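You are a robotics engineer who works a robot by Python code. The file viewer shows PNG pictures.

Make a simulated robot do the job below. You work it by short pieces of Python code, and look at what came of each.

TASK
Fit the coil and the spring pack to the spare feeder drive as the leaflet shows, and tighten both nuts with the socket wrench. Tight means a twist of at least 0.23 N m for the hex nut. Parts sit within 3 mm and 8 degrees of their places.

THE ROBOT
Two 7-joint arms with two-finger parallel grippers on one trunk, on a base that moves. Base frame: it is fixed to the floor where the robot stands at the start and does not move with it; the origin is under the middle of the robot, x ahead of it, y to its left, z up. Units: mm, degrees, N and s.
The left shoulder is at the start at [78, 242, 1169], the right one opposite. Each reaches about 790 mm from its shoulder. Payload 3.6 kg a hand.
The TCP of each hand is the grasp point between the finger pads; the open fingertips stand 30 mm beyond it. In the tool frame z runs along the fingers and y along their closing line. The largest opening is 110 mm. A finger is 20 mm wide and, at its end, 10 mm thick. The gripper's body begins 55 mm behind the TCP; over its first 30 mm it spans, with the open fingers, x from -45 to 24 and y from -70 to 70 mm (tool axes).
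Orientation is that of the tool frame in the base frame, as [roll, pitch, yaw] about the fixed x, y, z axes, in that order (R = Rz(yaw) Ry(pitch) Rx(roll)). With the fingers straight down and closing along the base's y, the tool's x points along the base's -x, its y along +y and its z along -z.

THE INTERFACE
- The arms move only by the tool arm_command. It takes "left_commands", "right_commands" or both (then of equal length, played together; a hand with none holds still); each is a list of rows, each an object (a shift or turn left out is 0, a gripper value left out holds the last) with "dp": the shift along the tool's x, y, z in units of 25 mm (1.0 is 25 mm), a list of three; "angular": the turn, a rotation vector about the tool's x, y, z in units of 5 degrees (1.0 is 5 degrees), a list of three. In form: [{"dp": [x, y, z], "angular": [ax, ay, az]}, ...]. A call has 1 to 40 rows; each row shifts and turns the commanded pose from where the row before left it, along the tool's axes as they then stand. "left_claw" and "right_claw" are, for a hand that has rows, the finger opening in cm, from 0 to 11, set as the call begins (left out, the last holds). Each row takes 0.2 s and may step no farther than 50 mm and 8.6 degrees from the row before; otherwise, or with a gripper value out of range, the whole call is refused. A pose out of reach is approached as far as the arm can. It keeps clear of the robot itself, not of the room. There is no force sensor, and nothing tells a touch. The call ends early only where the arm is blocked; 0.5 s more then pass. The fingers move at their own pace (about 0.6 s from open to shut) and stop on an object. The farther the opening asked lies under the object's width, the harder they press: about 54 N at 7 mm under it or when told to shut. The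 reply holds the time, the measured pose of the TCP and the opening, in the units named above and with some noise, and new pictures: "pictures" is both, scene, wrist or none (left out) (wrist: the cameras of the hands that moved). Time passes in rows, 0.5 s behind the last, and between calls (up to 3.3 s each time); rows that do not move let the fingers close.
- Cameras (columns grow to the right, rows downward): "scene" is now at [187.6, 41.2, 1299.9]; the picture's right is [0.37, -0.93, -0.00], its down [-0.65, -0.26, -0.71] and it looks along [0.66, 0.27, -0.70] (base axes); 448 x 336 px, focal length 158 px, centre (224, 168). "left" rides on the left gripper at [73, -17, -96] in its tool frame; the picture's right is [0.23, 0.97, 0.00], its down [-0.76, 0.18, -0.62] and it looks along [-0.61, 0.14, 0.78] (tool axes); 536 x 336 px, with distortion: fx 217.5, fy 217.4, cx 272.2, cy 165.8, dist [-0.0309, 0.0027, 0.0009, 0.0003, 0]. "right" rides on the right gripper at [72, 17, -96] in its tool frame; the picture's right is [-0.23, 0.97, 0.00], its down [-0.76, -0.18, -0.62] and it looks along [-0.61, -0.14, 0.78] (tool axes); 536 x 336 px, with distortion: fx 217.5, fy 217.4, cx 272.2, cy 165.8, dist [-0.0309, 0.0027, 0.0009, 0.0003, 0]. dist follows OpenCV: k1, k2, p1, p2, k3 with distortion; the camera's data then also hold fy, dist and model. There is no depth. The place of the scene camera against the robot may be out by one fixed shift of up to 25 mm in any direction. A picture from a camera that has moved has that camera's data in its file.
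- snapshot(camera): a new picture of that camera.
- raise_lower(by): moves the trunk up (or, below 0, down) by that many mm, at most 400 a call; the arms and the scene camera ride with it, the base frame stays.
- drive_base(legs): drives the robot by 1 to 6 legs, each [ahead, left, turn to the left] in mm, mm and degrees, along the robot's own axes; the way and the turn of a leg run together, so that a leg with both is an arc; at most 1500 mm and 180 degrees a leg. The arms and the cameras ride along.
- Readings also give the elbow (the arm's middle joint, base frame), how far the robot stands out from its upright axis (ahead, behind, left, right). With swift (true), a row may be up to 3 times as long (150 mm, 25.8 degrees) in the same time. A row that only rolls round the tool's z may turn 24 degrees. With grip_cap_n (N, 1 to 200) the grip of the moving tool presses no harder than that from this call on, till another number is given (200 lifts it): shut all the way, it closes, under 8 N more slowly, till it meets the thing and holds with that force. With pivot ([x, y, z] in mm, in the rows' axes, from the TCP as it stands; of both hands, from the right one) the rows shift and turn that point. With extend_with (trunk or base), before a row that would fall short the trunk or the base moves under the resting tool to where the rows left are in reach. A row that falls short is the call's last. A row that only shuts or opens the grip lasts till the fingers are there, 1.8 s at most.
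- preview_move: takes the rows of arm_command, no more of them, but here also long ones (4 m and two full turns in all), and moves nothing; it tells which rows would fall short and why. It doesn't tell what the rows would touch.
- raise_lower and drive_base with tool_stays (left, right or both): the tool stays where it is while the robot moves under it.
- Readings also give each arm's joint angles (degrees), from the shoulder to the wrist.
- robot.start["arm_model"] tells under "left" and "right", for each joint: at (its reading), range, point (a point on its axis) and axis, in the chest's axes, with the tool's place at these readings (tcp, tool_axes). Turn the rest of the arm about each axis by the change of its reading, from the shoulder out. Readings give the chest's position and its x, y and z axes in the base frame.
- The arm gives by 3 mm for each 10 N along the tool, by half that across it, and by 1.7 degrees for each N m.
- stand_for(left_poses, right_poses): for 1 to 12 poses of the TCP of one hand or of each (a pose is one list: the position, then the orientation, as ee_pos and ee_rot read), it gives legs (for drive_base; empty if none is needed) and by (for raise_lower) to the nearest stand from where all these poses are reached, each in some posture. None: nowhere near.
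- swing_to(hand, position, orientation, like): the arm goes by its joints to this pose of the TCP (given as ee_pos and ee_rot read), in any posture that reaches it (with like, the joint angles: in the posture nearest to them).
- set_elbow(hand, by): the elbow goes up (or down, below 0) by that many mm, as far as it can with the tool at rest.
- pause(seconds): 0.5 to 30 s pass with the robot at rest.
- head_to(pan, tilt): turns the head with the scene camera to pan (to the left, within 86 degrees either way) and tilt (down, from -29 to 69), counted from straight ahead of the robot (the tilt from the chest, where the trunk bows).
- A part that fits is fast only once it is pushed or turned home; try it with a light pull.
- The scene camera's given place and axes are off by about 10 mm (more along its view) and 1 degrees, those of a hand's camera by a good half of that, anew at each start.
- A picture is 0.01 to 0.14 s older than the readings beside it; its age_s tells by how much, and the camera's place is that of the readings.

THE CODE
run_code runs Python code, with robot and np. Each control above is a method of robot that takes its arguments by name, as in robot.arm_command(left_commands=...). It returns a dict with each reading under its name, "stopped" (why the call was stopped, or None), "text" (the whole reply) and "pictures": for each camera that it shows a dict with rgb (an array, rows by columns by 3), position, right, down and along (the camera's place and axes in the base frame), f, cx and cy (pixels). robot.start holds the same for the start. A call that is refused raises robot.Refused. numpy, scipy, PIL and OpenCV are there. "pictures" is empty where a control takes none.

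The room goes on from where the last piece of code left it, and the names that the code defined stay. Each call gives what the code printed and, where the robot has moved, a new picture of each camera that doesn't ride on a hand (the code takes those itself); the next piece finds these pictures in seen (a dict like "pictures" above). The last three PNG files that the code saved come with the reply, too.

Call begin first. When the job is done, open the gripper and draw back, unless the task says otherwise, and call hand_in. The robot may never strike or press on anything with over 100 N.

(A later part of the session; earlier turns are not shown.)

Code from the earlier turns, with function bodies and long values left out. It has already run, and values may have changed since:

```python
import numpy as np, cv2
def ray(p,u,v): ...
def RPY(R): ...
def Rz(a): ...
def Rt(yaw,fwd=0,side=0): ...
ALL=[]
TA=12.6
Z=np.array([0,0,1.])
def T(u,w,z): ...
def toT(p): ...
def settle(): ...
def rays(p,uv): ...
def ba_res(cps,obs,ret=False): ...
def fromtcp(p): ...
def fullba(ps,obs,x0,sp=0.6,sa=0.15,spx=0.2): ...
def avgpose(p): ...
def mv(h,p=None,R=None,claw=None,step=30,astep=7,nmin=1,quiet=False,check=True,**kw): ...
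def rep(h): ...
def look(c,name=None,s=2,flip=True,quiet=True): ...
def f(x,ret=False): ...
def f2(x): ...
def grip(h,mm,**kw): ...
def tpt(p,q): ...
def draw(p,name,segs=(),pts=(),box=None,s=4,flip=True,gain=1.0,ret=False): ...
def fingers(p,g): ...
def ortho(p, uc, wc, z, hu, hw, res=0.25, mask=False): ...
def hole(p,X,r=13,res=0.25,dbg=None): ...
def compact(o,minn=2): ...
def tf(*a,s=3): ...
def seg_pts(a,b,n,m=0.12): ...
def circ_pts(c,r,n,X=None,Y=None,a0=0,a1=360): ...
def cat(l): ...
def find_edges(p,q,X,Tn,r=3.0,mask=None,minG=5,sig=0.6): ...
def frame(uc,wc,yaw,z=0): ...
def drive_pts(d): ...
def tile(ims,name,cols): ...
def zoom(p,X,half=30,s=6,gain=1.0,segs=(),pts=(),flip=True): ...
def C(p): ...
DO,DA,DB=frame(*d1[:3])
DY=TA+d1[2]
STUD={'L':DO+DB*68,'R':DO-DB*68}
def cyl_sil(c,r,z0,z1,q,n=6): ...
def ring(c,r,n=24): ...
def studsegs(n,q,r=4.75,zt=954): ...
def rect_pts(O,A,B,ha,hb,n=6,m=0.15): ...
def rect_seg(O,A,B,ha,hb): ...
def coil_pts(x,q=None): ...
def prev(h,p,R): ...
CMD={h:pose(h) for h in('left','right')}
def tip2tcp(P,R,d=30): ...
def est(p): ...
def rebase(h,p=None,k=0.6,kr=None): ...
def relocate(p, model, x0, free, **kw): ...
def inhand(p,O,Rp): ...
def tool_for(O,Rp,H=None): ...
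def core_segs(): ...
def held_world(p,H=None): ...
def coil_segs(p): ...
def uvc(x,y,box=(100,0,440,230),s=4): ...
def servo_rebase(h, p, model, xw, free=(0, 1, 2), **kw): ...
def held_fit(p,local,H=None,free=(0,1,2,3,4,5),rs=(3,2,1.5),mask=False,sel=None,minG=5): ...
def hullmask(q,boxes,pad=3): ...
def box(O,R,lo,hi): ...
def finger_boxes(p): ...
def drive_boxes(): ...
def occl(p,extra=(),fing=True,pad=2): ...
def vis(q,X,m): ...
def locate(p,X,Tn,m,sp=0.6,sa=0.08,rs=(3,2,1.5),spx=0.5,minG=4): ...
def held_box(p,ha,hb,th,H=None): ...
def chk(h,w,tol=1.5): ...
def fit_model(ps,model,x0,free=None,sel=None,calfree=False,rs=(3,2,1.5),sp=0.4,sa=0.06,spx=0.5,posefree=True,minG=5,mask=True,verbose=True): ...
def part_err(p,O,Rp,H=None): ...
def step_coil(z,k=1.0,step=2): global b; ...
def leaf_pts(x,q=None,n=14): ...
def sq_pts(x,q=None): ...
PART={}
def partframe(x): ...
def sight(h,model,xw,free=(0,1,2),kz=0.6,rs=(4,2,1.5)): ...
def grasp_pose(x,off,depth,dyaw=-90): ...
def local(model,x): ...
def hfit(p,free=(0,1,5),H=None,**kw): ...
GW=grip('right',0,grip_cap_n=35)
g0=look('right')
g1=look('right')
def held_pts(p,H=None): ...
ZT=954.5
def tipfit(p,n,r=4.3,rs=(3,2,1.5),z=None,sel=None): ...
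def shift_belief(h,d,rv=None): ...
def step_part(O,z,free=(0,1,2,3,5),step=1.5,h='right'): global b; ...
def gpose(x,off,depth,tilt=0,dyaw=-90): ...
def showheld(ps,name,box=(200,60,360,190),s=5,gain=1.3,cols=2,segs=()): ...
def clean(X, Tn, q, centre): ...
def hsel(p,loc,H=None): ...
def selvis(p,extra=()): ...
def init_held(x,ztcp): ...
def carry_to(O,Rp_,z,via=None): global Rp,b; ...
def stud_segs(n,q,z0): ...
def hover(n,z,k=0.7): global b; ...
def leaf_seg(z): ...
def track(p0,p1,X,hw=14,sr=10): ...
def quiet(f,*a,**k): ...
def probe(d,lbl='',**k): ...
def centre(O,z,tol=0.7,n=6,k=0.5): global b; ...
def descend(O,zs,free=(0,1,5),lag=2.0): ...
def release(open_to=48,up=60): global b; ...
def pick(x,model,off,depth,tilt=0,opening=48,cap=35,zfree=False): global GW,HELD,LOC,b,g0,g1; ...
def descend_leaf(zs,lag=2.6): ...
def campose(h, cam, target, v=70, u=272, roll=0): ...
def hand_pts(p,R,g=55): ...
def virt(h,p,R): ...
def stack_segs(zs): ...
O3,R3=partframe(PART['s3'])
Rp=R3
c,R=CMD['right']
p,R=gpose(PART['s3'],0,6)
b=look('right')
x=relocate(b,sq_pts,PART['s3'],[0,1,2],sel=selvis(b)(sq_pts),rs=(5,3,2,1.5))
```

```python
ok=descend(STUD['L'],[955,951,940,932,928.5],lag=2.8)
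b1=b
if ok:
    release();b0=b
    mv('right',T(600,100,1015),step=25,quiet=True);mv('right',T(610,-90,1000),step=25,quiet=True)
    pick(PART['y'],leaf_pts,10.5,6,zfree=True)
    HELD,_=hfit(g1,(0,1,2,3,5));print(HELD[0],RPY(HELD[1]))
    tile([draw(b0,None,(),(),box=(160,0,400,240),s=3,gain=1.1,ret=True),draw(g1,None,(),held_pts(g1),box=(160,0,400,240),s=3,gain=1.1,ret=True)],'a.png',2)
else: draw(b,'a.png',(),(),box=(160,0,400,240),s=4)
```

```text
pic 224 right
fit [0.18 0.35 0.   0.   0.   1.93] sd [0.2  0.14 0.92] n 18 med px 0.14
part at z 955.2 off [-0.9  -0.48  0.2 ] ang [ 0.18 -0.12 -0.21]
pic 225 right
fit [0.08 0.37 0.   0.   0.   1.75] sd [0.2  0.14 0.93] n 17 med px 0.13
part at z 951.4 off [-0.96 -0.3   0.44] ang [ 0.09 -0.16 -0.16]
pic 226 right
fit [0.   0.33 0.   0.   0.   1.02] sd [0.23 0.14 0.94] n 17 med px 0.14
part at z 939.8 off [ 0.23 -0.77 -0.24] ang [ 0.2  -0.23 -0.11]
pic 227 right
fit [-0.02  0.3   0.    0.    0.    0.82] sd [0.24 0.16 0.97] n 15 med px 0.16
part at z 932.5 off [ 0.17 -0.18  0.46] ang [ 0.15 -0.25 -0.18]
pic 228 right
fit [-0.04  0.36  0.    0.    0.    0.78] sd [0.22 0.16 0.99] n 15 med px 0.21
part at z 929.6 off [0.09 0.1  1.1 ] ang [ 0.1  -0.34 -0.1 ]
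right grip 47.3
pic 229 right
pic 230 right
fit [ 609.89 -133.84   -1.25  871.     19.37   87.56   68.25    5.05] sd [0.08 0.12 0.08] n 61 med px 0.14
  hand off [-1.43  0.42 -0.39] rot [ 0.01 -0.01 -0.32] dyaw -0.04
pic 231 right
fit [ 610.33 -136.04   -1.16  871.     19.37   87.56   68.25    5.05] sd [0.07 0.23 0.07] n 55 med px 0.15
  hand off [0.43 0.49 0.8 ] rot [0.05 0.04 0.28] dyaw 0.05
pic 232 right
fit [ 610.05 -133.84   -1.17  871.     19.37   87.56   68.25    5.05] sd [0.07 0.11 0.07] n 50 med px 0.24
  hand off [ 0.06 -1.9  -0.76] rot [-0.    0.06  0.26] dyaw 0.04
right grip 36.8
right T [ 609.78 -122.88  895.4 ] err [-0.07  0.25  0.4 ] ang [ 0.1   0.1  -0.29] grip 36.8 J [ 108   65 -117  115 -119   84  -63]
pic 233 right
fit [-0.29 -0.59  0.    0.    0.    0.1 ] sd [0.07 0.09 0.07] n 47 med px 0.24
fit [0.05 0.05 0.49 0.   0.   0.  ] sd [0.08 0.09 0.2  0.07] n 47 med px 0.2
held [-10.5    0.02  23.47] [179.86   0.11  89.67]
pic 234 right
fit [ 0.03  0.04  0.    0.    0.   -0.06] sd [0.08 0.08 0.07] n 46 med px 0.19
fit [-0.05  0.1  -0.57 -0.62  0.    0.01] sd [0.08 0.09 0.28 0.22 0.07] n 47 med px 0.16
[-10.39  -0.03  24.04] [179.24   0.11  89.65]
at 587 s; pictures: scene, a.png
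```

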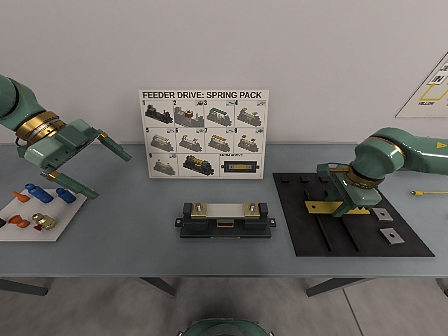

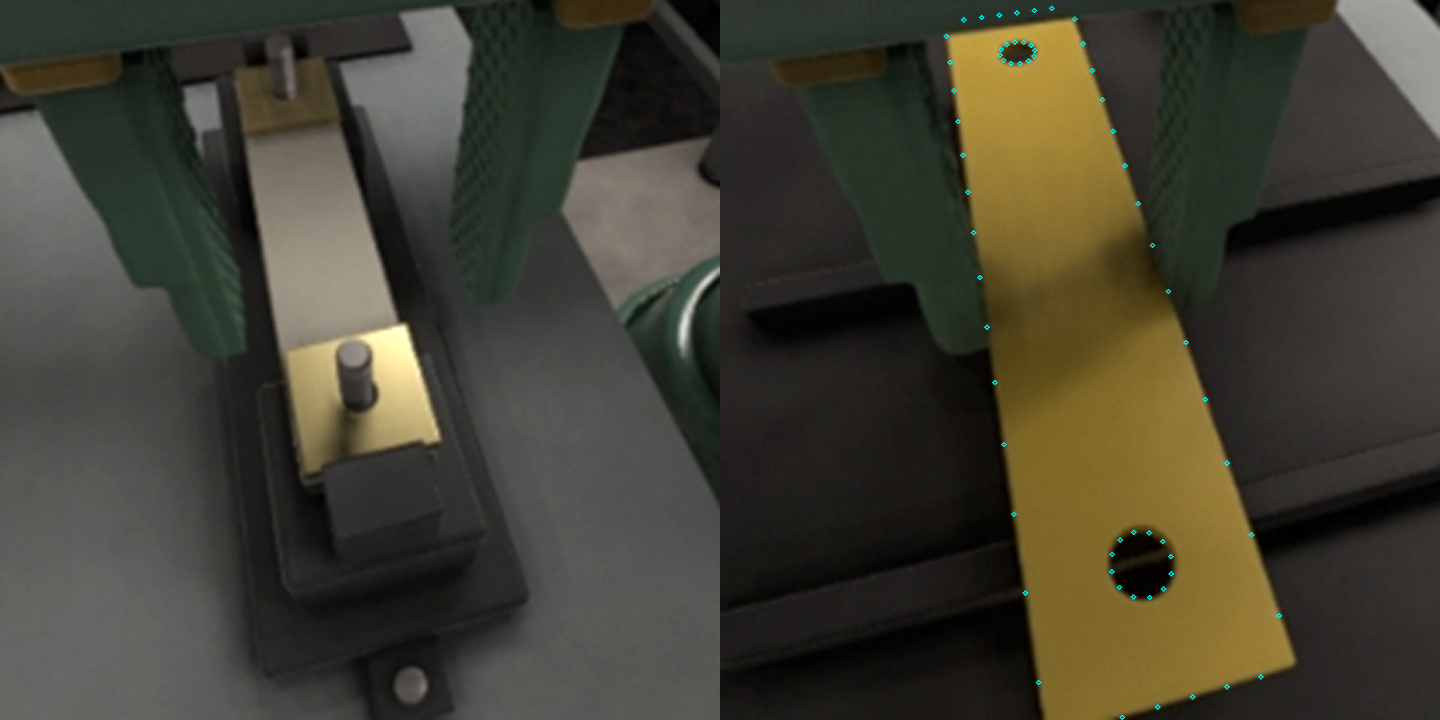

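```python
carry_to(DO,Rz(DY),978,via=[T(600,-60,1003)])
hfit(b,(0,1,2,3,5))
centre(DO,964,n=2);centre(DO,960.3,n=3)
x=tipfit(b,'L',rs=(2,1.5));O,R=held_world(b)
tile([zoom(b,STUD['L']+Z*ZT,18,20,1.3),zoom(b,STUD['L']+Z*ZT,18,20,1.3,segs=[ring(STUD['L']+Z*ZT,3.9),ring(O+R[:,1]*68,5.5)])],'a.png',2)
```

```text
pic 235 right
rebase right [0.1  1.68 1.46] [-0.24  0.07 -0.29]
fit [-0.   -0.11  0.    0.    0.   -0.03] sd [0.08 0.09 0.08] n 41 med px 0.18
fit [-0.02 -0.12 -0.17 -0.05  0.   -0.03] sd [0.08 0.09 0.3  0.25 0.08] n 41 med px 0.17
part at z 963.8 off [ 1.25 -0.29 -0.16] ang [ 0.18 -0.42  0.11]
part at z 963.5 off [-0.42  0.33 -0.46] ang [-0.07  0.08  0.17]
part at z 960.0 off [-0.6  -0.99 -0.31] ang [-0.04  0.05  0.13]
part at z 960.4 off [-0.09 -0.79  0.09] ang [-0.04  0.04  0.13]
part at z 960.4 off [-0.09 -0.79  0.09] ang [-0.04  0.04  0.13]
fit [576.42 265.31   4.67] sd [0.1  0.1  0.07] n 20 med px 0.19
  tip seen off the model [ 0.01 -0.64]
at 606 s; pictures: scene, a.png
```

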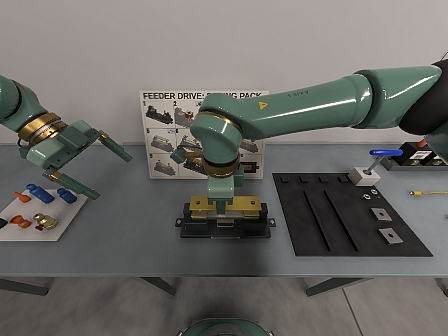

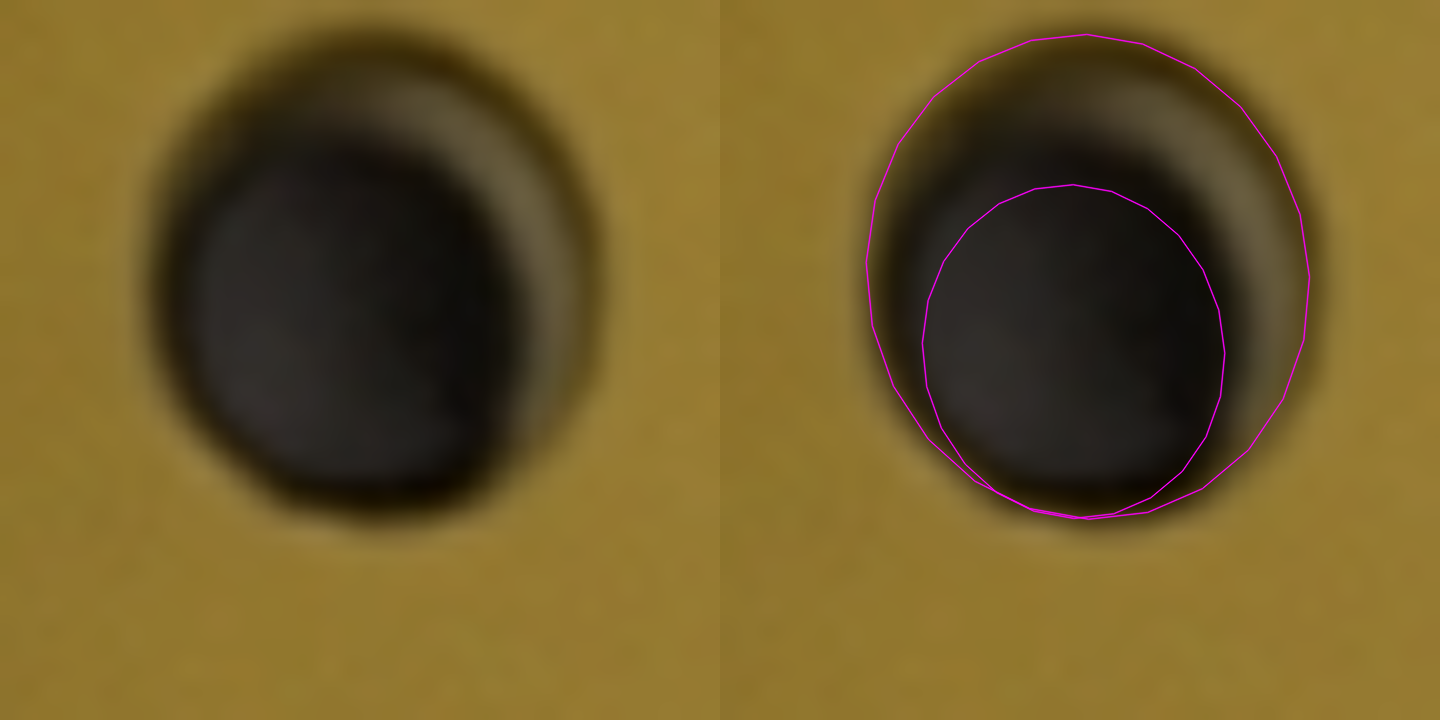

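```python
ok=descend_leaf([955.5,951]);b1=b
if ok: ok2=descend_leaf([941,934,931,929,927],lag=2.3)
tile([draw(p,None,[ring(STUD[n]+Z*ZT,4) for n in'LR'],held_pts(p),box=(190,0,370,240),s=4,gain=1.2,ret=True) for p in(b1,b)],'a.png',2)
```

```text
pic 241 right
fit [-0.   -0.01 -0.36 -0.07  0.   -0.03] sd [0.09 0.09 0.31 0.28 0.08] n 42 med px 0.24
part at z 956.2 off [ 0.49 -0.26  0.66] ang [-0.35  0.09 -0.02]
pic 242 right
fit [-0.02 -0.03 -0.25  0.13  0.   -0.01] sd [0.09 0.09 0.31 0.28 0.09] n 34 med px 0.13
part at z 951.2 off [0.21 0.34 0.24] ang [-0.3   0.02  0.12]
pic 243 right
fit [-0.01 -0.03 -0.18 -0.03  0.   -0.01] sd [0.08 0.1  0.3  0.27 0.08] n 38 med px 0.14
part at z 941.7 off [0.28 0.3  0.67] ang [-0.29  0.03  0.07]
pic 244 right
fit [-0.03 -0.42 -0.3   0.38  0.   -0.07] sd [0.08 0.1  0.29 0.27 0.08] n 37 med px 0.1
part at z 933.9 off [ 1.21 -0.04 -0.14] ang [-0.38  0.16 -0.02]
pic 245 right
fit [ 0.03  0.5   0.21  0.04  0.   -0.02] sd [0.08 0.15 0.32 0.26 0.08] n 34 med px 0.13
part at z 932.7 off [ 0.36 -0.4   1.67] ang [-0.59  0.05 -0.01]
pic 246 right
fit [-0.04 -0.57 -0.21  0.37  0.   -0.08] sd [0.08 0.1  0.3  0.27 0.08] n 34 med px 0.12
part at z 932.6 off [ 0.35 -0.45  3.63] ang [-0.57 -0.02 -0.01]
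held up at 932.632803328571
at 615 s; pictures: scene, a.png
```

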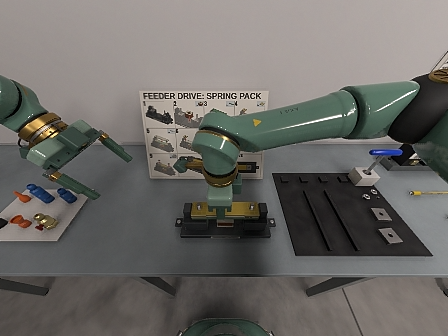

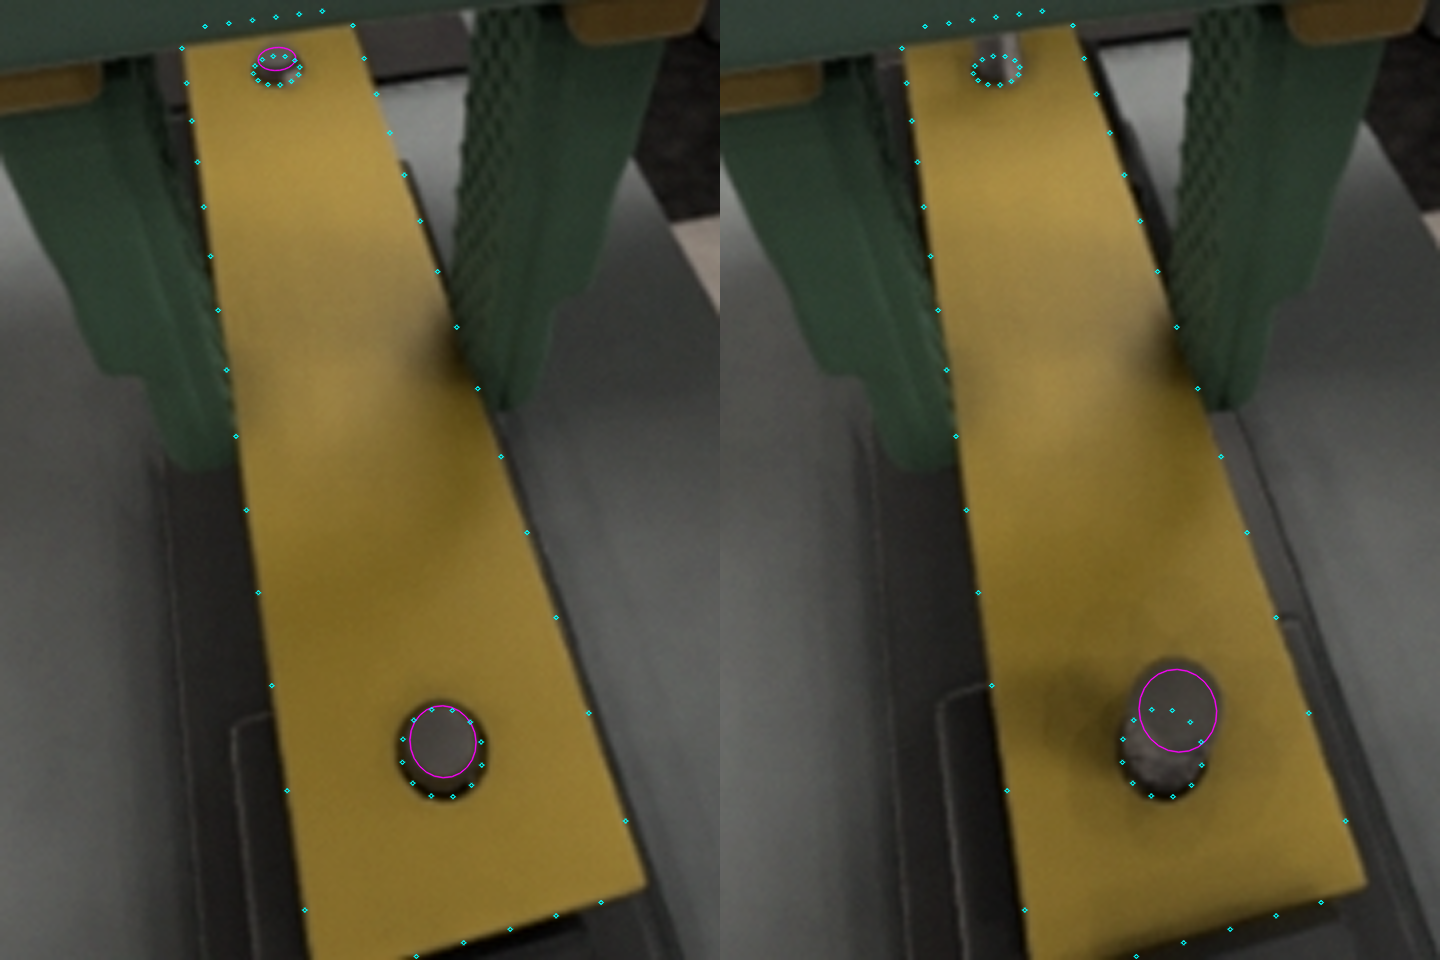

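```python
mv('right',*tool_for(DO+Z*931.5,Rp),step=2,quiet=True)
release(50,65);b0=b
mv('right',T(560,-50,1010),step=25,quiet=True);mv('right',T(540,-230,980),step=25,quiet=True)
PART['p2'][3]=867.3;PART['p1'][3]=867.3
pick(PART['p2'],sq_pts,0,7.5,opening=45.5)
tile([draw(b0,None,(),(),box=(160,0,400,240),s=3,gain=1.1,ret=True),draw(g1,None,(),held_pts(g1),box=(200,30,380,210),s=4,gain=1.1,ret=True)],'a.png',2)
```

```text
right grip 49.8
pic 247 right
pic 248 right
fit [ 531.25 -247.53    5.66  867.3    19.1    19.      5.21] sd [0.1  0.14 0.66] n 33 med px 0.08
  hand off [-0.2   0.96 -0.06] rot [-0.06 -0.11  0.23] dyaw -0.26
pic 249 right
fit [ 531.28 -248.78    5.73  867.3    19.1    19.      5.21] sd [0.09 0.13 0.58] n 33 med px 0.17
  hand off [-0.79  0.6  -0.59] rot [-0.06 -0.09 -0.32] dyaw -0.19
pic 250 right
fit [ 530.4  -247.68    5.57  867.3    19.1    19.      5.21] sd [0.09 0.13 0.58] n 29 med px 0.12
  hand off [-0.04  0.18 -0.64] rot [-0.08 -0.05 -0.4 ] dyaw -0.35
right grip 37.5
right T [ 531.03 -246.89  888.5 ] err [ 1.47  1.47 -1.3 ] ang [ 0.01 -0.1   0.18] grip 37.5 J [ 109   92 -119  119 -125   88  -93]
pic 251 right
fit [1.82 0.63 0.   0.   0.   0.5 ] sd [0.12 0.12 0.83] n 24 med px 0.14
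held [-0.28 -0.29 21.55] [179.97  -0.04  89.68]
pic 252 right
fit [-0.04  0.02  0.    0.    0.   -0.22] sd [0.2  0.13 1.11] n 19 med px 0.21
at 635 s; pictures: scene, a.png
```

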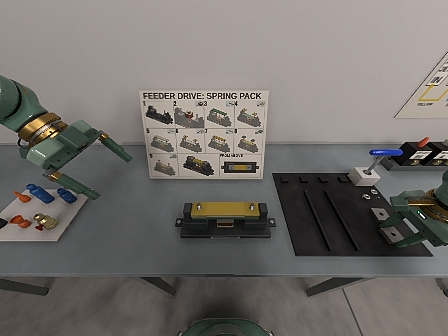

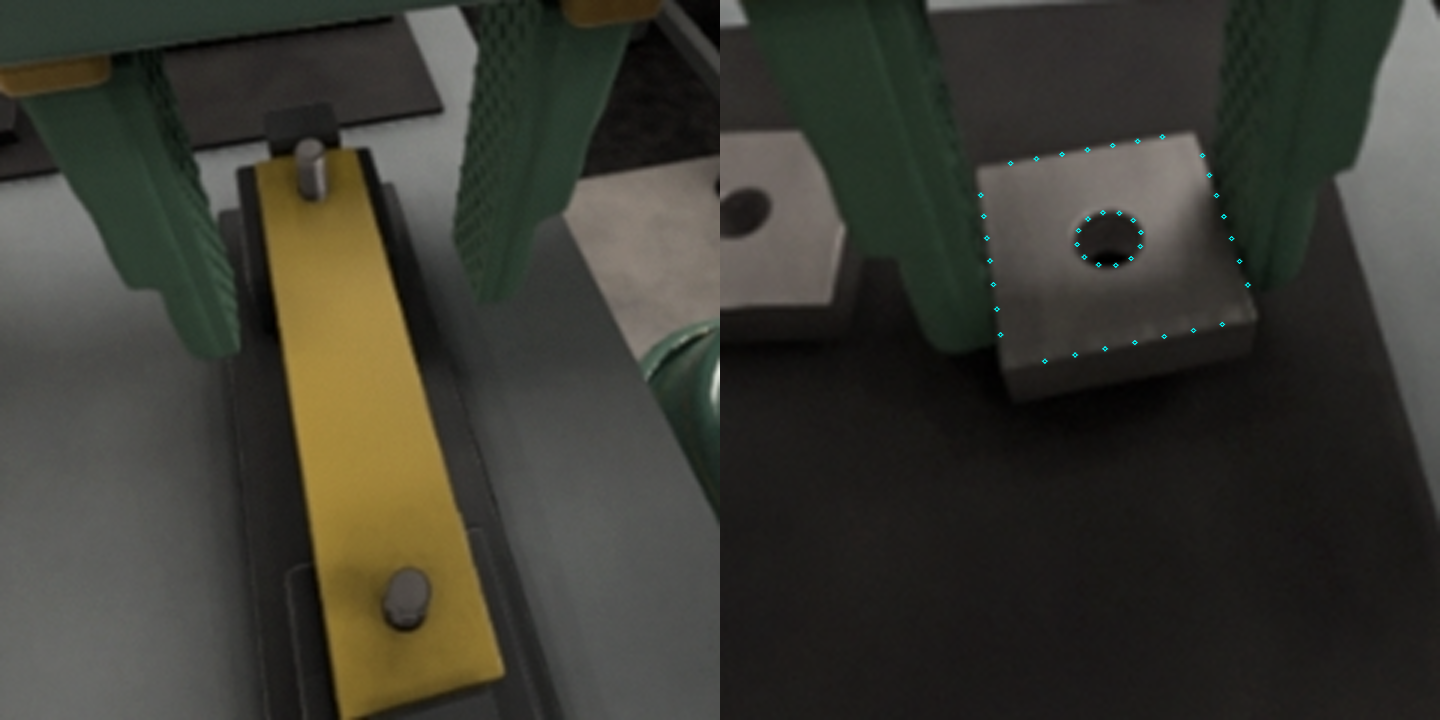

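```python
O,R=held_world(g1)
for nm,(x_,y_) in[('bottom-left',(1014-720,402)),('bottom-right',(1252-720,352)),('top-left',(1005-720,367)),('top-right',(1256-720,317))]:
    o,d=ray(C(g1),*uvc(x_,y_,(200,30,380,210),4));t=((O+R[:,1]*19-o)@R[:,1])/(d@R[:,1]);print(nm,(o+t*d-O)@R)
carry_to(STUD['L'],Rz(DY),990,via=[T(545,-150,1005),T(560,60,1015)])
centre(STUD['L'],969)
showheld([b],'a.png',box=(200,30,360,190),s=6,gain=1.1,cols=1,segs=stud_segs('L',C(b),931.4))
```

```text
bottom-left [ 19.24  19.   -11.31]
bottom-right [-19.16  19.   -11.52]
top-left [19.08 19.    0.74]
top-right [-18.61  19.     0.14]
pic 253 right
rebase right [0.75 1.73 2.49] [0.43 0.05 0.53]
fit [0.06 0.21 0.   0.   0.   0.36] sd [0.2  0.15 1.16] n 19 med px 0.32
part at z 970.0 off [ 1.2  -0.34  0.98] ang [-0.08  0.11 -0.04]
part at z 968.3 off [-0.05  0.11 -0.75] ang [-0.17  0.16 -0.05]
at 656 s; pictures: scene, a.png
```

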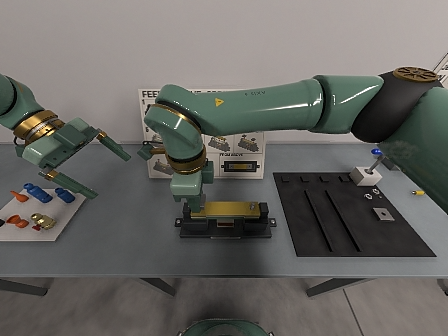

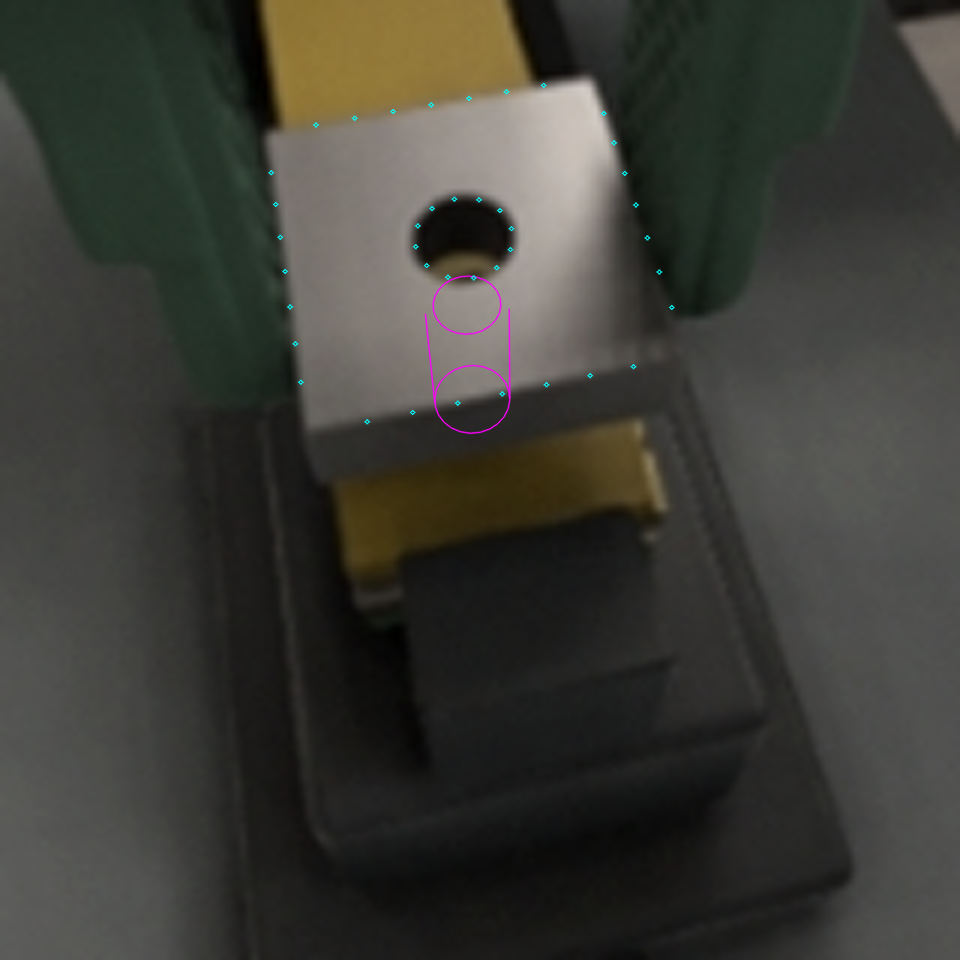

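```python
ok=descend(STUD['L'],[964.5,961,952],lag=2.5);b1=b
if ok: ok2=descend(STUD['L'],[946,943,941,939],lag=2.3)
showheld([b1,b],'a.png',box=(200,30,360,190),s=5,gain=1.1,cols=2)
```

```text
pic 256 right
fit [0.08 0.2  0.   0.   0.   0.33] sd [0.18 0.13 1.14] n 19 med px 0.2
part at z 966.0 off [-0.19  0.43  1.5 ] ang [-0.22  0.13 -0.03]
pic 257 right
fit [0.15 0.25 0.   0.   0.   0.27] sd [0.19 0.14 1.13] n 19 med px 0.23
part at z 961.0 off [ 0.87 -0.23 -0.04] ang [-0.15  0.21 -0.04]
pic 258 right
fit [ 0.28  0.31  0.    0.    0.   -0.05] sd [0.18 0.12 1.12] n 19 med px 0.07
part at z 953.1 off [-0.29 -1.38  1.14] ang [-0.31  0.36 -0.07]
pic 259 right
fit [ 0.24  0.38  0.    0.    0.   -0.28] sd [0.21 0.14 1.19] n 16 med px 0.18
part at z 946.3 off [ 0.01 -0.22  0.33] ang [-0.24  0.23  0.03]
pic 260 right
fit [ 0.34  0.36  0.    0.    0.   -0.31] sd [0.19 0.15 1.19] n 16 med px 0.19
part at z 945.1 off [-0.16 -0.09  2.15] ang [-0.14  0.08 -0.04]
pic 261 right
fit [ 0.32  0.37  0.    0.    0.   -0.28] sd [0.19 0.15 1.2 ] n 17 med px 0.21
part at z 945.0 off [-0.11 -0.12  4.03] ang [-0.13  0.01 -0.1 ]
held up at 945.0302366550816
at 665 s; pictures: scene, a.png
```

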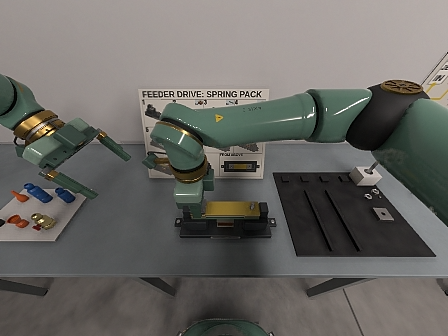

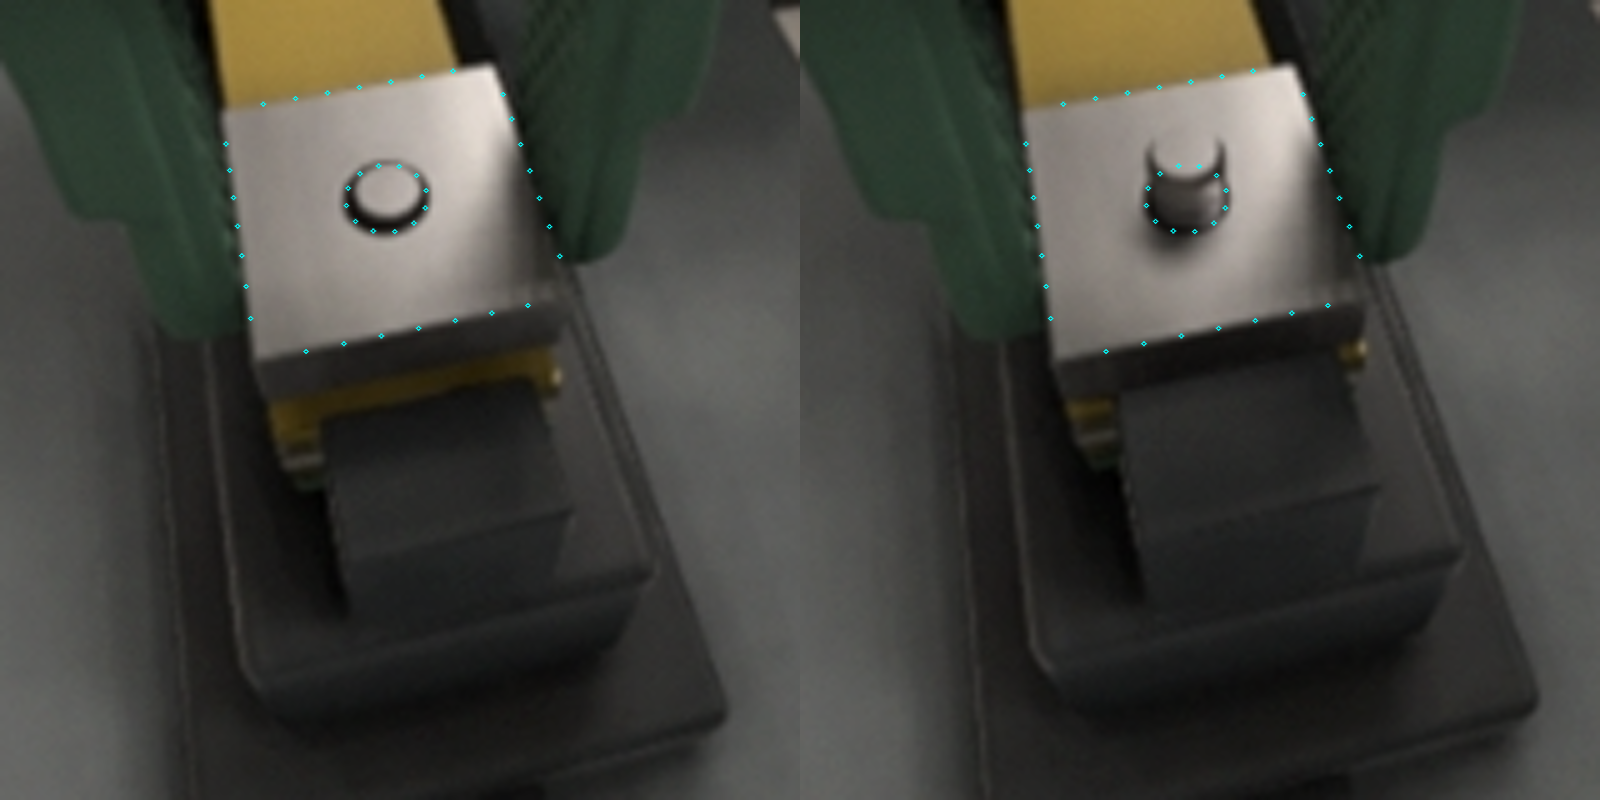

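```python
mv('right',*tool_for(STUD['L']+Z*944,Rp),step=2,quiet=True)
release(48,55);b0=b
mv('right',T(560,60,1020),step=25,quiet=True);mv('right',T(590,-240,985),step=25,quiet=True)
pick(PART['p1'],sq_pts,0,7.5,opening=47)
carry_to(STUD['R'],Rz(DY),990,via=[T(585,-150,1005)])
centre(STUD['R'],969)
tile([draw(b0,None,(),(),box=(160,0,400,240),s=3,gain=1.1,ret=True),draw(b,None,stud_segs('R',C(b),931.4),held_pts(b),box=(200,30,380,210),s=4,gain=1.1,ret=True)],'a.png',2)
```

```text
right grip 47.7
pic 262 right
pic 263 right
fit [ 593.04 -266.34   -4.08  867.3    19.16   19.06    5.11] sd [0.1  0.14 0.66] n 33 med px 0.1
  hand off [-4.06 -1.5   0.92] rot [ 0.03  0.18 -0.19] dyaw -0.14
pic 264 right
fit [ 593.51 -267.08   -4.11  867.3    19.16   19.06    5.11] sd [0.09 0.14 0.55] n 33 med px 0.17
  hand off [1.99 0.84 0.42] rot [-0.01  0.22 -0.14] dyaw -0.16
pic 265 right
fit [ 593.37 -267.21   -4.01  867.3    19.16   19.06    5.11] sd [0.08 0.14 0.51] n 33 med px 0.13
  hand off [-0.8  -0.16  0.57] rot [-0.03 -0.24 -0.11] dyaw -0.06
right grip 37.8
right T [ 593.52 -266.69  888.6 ] err [ 0.77  0.6  -1.2 ] ang [-0.01 -0.2  -0.05] grip 37.8 J [ 100   82 -108  105 -120   88  -88]
pic 266 right
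fit [1.08 0.41 0.   0.   0.   0.11] sd [0.19 0.13 0.93] n 20 med px 0.25
held [-0.04 -0.31 22.4 ] [180.    -0.17  89.76]
pic 267 right
fit [-0.05  0.01  0.    0.    0.    0.14] sd [0.23 0.14 1.11] n 19 med px 0.32
pic 268 right
rebase right [ 4.03  0.36 -1.66] [-0.    0.36 -0.29]
fit [0.06 0.01 0.   0.   0.   0.11] sd [0.23 0.15 1.11] n 19 med px 0.39
part at z 968.8 off [-0.04 -0.26 -0.24] ang [-0.08 -0.12 -0.28]
part at z 968.8 off [ 0.64  0.7  -0.16] ang [ 0.   -0.14  0.2 ]
part at z 968.9 off [ 0.59  0.72 -0.11] ang [ 0.01 -0.14  0.2 ]
part at z 968.9 off [ 0.37 -0.65 -0.12] ang [-0.01 -0.05 -0.27]
part at z 969.5 off [-0.16  0.62  0.5 ] ang [-0.03 -0.07 -0.29]
at 705 s; pictures: scene, a.png
```

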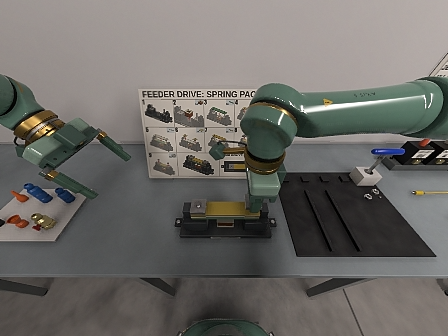

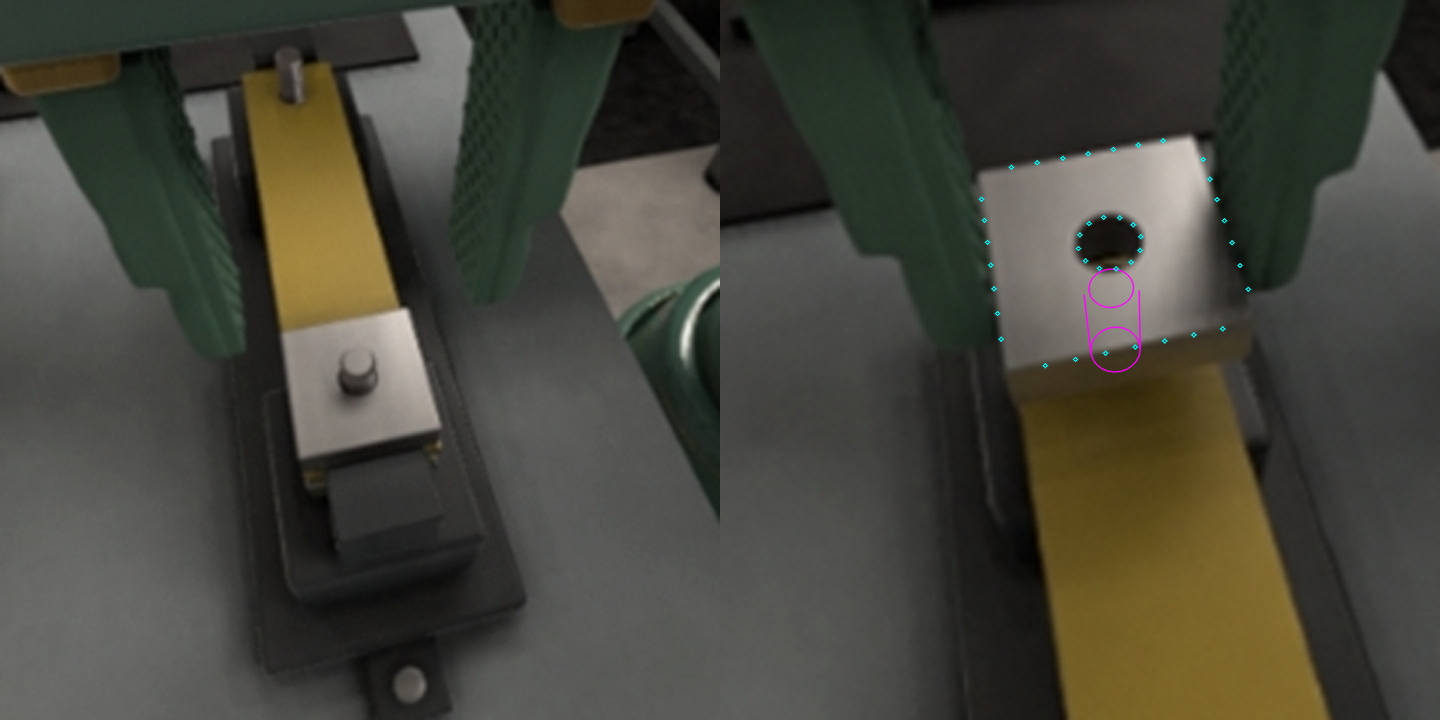

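```python
ok=descend(STUD['R'],[964.5,961,952],lag=2.5);b1=b
if ok:
    ok2=descend(STUD['R'],[946,943,941],lag=2.0);b2=b
    zz=held_world(b)[0][2]
    if zz<946.5:
        mv('right',*tool_for(STUD['R']+Z*944,Rp),step=2,quiet=True);release(48,55);b0=b
        tile([draw(p,None,(),(),box=(200,30,360,190),s=3,gain=1.1,ret=True) for p in(b1,b2,b0)],'a.png',3)
        mv('right',T(600,-50,1020),step=25,quiet=True);mv('right',T(620,-230,990),Rt(TA-90,0),step=25,quiet=True,claw=60)
        mv('right',T(625,-265,935),step=12);settle();n1=look('right')
        mv('right',T(625,-275,935),Rt(TA-45,0),step=12);settle();n2=look('right')
        tile([zoom(p,T(666,-288,862),45,9,1.5) for p in(n1,n2)],'b.png',2)
```

```text
pic 274 right
fit [ 0.15 -0.01  0.    0.    0.    0.15] sd [0.23 0.14 1.1 ] n 19 med px 0.37
part at z 966.5 off [-0.42  1.    1.98] ang [-0.14 -0.13 -0.3 ]
pic 275 right
fit [-0.15 -0.07  0.    0.    0.    0.39] sd [0.2  0.15 1.11] n 16 med px 0.19
part at z 960.2 off [-0.31  0.52 -0.78] ang [-0.05 -0.1  -0.22]
pic 276 right
fit [0.37 0.25 0.   0.   0.   0.07] sd [0.21 0.13 1.25] n 18 med px 0.21
part at z 952.1 off [-0.19 -0.96  0.06] ang [-0.07 -0.03 -0.23]
pic 277 right
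fit [ 0.55  0.27  0.    0.    0.   -0.1 ] sd [0.21 0.15 1.24] n 15 med px 0.22
part at z 946.4 off [0.24 0.01 0.39] ang [-0.05 -0.06 -0.28]
pic 278 right
fit [-0.21  0.26  0.    0.    0.   -0.06] sd [0.24 0.16 1.23] n 18 med px 0.26
part at z 945.8 off [ 0.03 -0.02  2.82] ang [-0.04 -0.04 -0.28]
held up at 945.823048209467
right grip 47.8
pic 279 right
right T [ 623.95 -265.3   934.3 ] err [-1.05 -0.3  -0.7 ] ang [-0.3 -0.   0.1] grip 59.7 J [ 108   78 -108  101 -120   97  -98]
pic 280 right
right T [ 623.56 -273.92  934.6 ] err [-1.44  1.08 -0.4 ] ang [-0.21  0.35  0.3 ] grip 59.7 J [ 112   78 -113   99 -118   96 -144]
pic 281 right
at 726 s; pictures: scene, a.png, b.png
```

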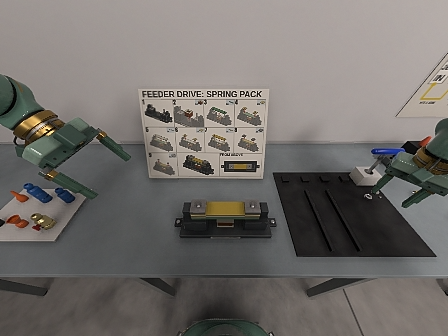

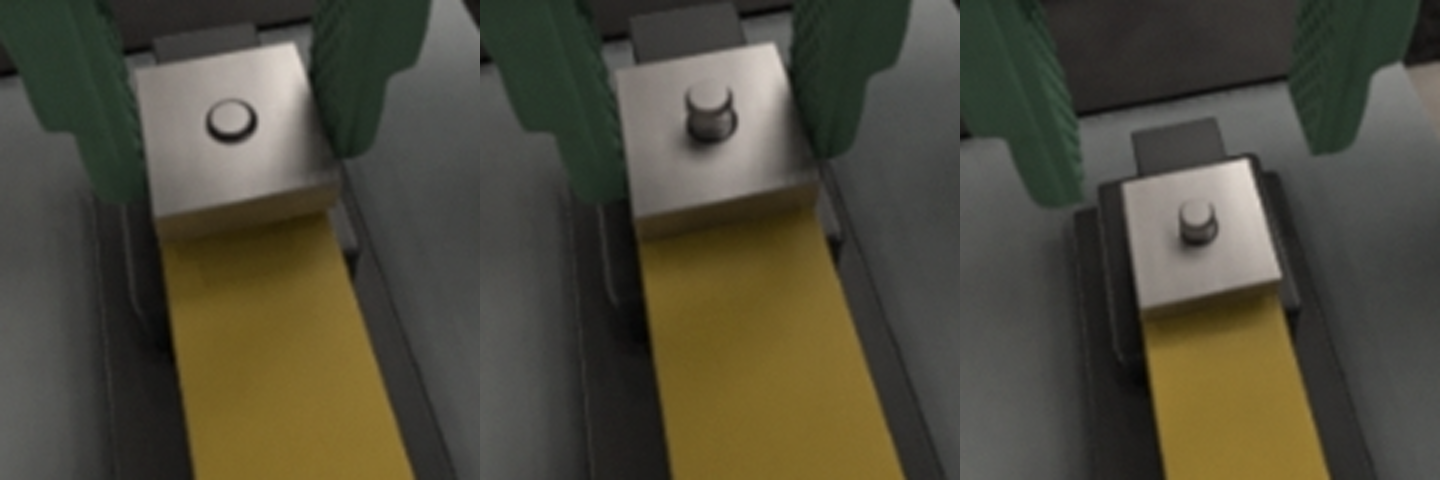

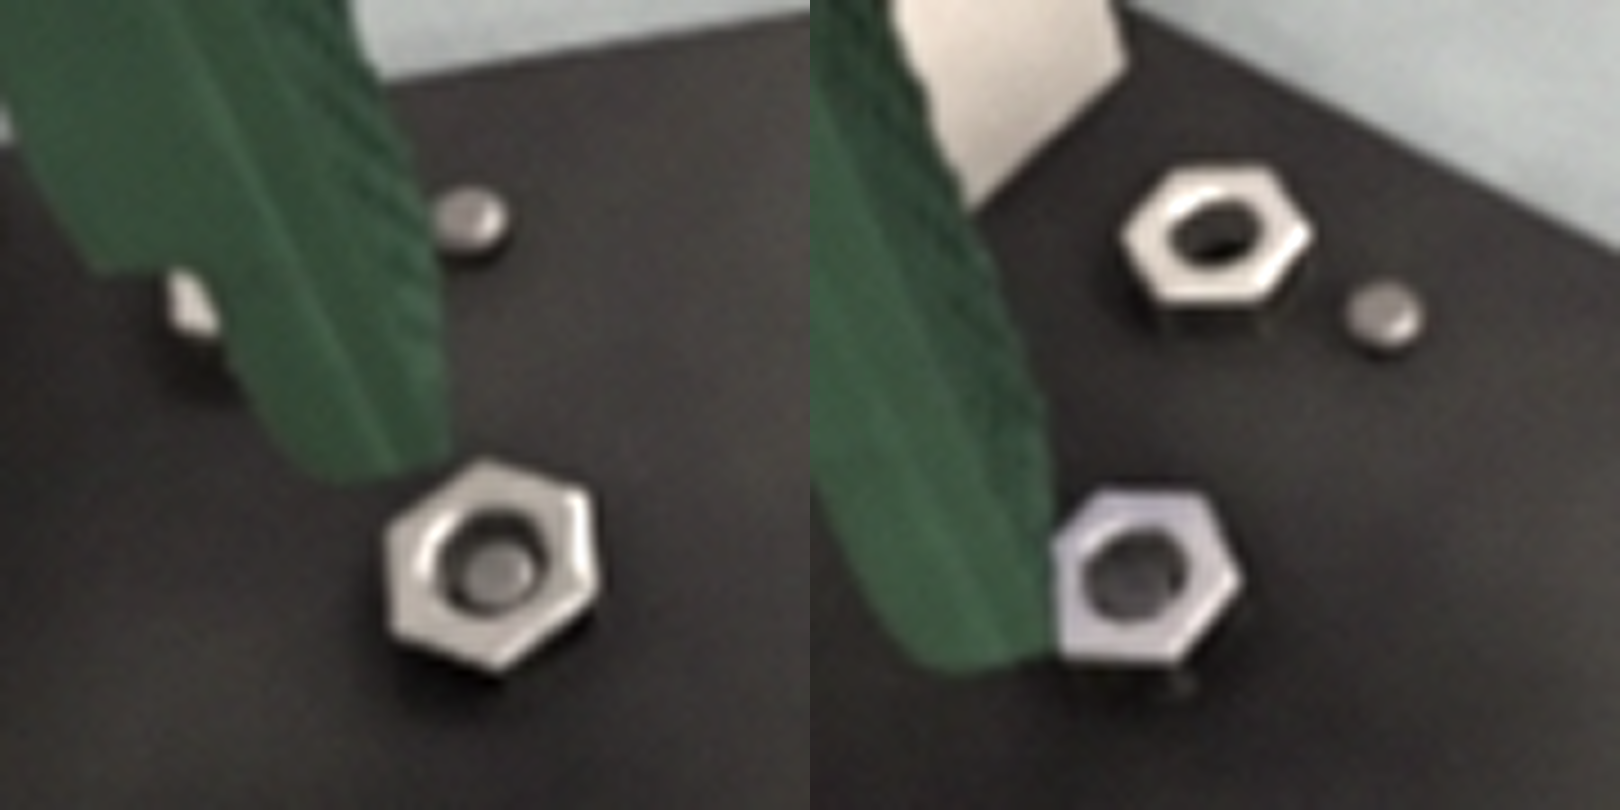

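```python
def hex_corners(O,A,B,ap): return np.array([O+(A*np.cos(t)+B*np.sin(t))*ap/np.cos(np.pi/6) for t in np.radians(30+60*np.arange(7))])
def nut_pts(x,q=None):
    O,A,B=frame(x[0],x[1],x[2],x[3]);cs=hex_corners(O,A,B,x[4])
    return cat([seg_pts(cs[i],cs[i+1],4,0.22) for i in range(6)]+[circ_pts(O,x[5],10,A,B)])
tile([cv2.resize(ortho(i,667,-287,863,32,38,0.2),None,fx=1.3,fy=1.3) for i in(31,32,34,102,280,281)],'a.png',3)
```

```text
at 726 s; pictures: a.png
```

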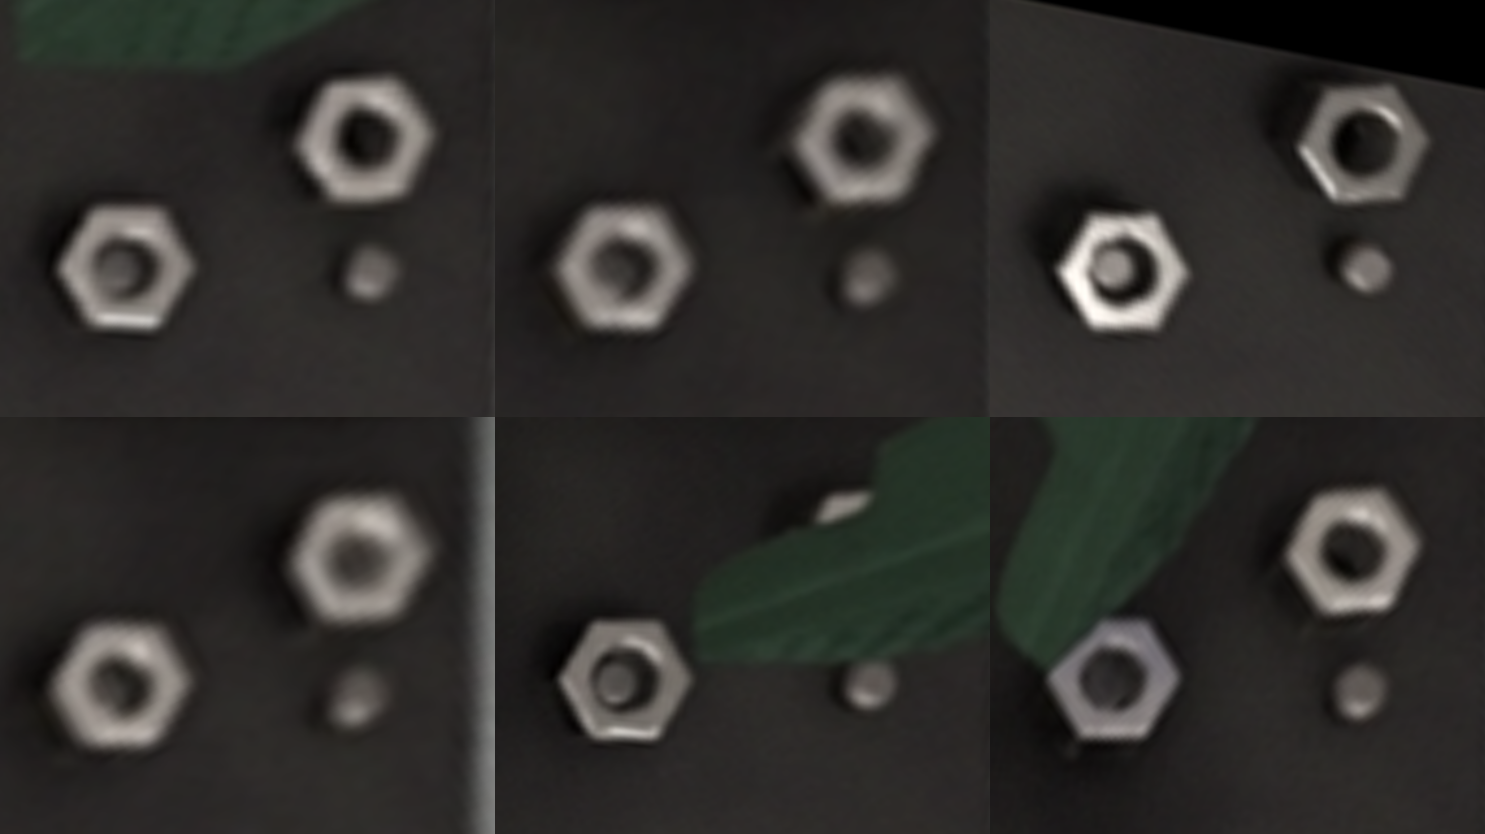

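```python
NP=[ALL[i] for i in(31,32,34,102,280,281)]
def nsel(ps,model):
    ms={id(p):occl(p,pad=2) for p in ps};pos=[(C(p)['position'],ms[id(p)]) for p in ps]
    def f(x,q):
        m=min(pos,key=lambda t:np.linalg.norm(t[0]-q['position']))[1];return vis(q,model(x,q)[0],m)
    return f
N1=fit_model(NP,nut_pts,[657.9,-268.2,0,863,9,5],sel=nsel(NP,nut_pts),mask=False)[0]
N2=fit_model(NP,nut_pts,[677.8,-305,4,863,9,5],sel=nsel(NP,nut_pts),mask=False)[0]
def handle_clear(p,R):
    pts=[[x,y,z] for x in(-26,26) for y in np.linspace(-68,68,15) for z in np.arange(-55,-131,-8)]+[[-50,y,z] for y in np.linspace(-35,35,8) for z in np.arange(-55,-131,-8)]+[[48*np.cos(t),48*np.sin(t),z] for t in np.linspace(0,6.28,16) for z in(-130,-150,-170)]
    P=toT(p+np.array(pts)@R.T);w=np.clip(P[:,1],-333,-254)
    return (np.sqrt((P[:,0]-733)**2+(P[:,1]-w)**2+(P[:,2]-989.3)**2)-8.5).min()
for N,t in[(N1,0),(N2,0),(N2,12),(N2,18)]:
    p,R=gpose(N,0,6,t,-30);print(t,handle_clear(p,R));prev('right',p,R)
tile([zoom(p,T(N1[0],N1[1],N1[3]),20,12,1.5,pts=nut_pts(N1)[0]) for p in NP],'a.png',3)
```

```text
fit [ 657.83 -267.81   -0.68  864.11    8.86    5.07] sd [0.28 0.47 1.4  0.81 0.06 0.08] n 191 med px 0.17
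fit [ 677.13 -304.24    4.16  864.3     8.93    4.75] sd [0.37 0.63 1.61 0.84 0.07 0.1 ] n 169 med px 0.16
0 5.92819606584696
every row is in reach
0 -6.499163339142143
every row is in reach
12 10.991627948371768
every row is in reach
18 22.040089641025403
every row is in reach
at 726 s; pictures: scene, a.png
```

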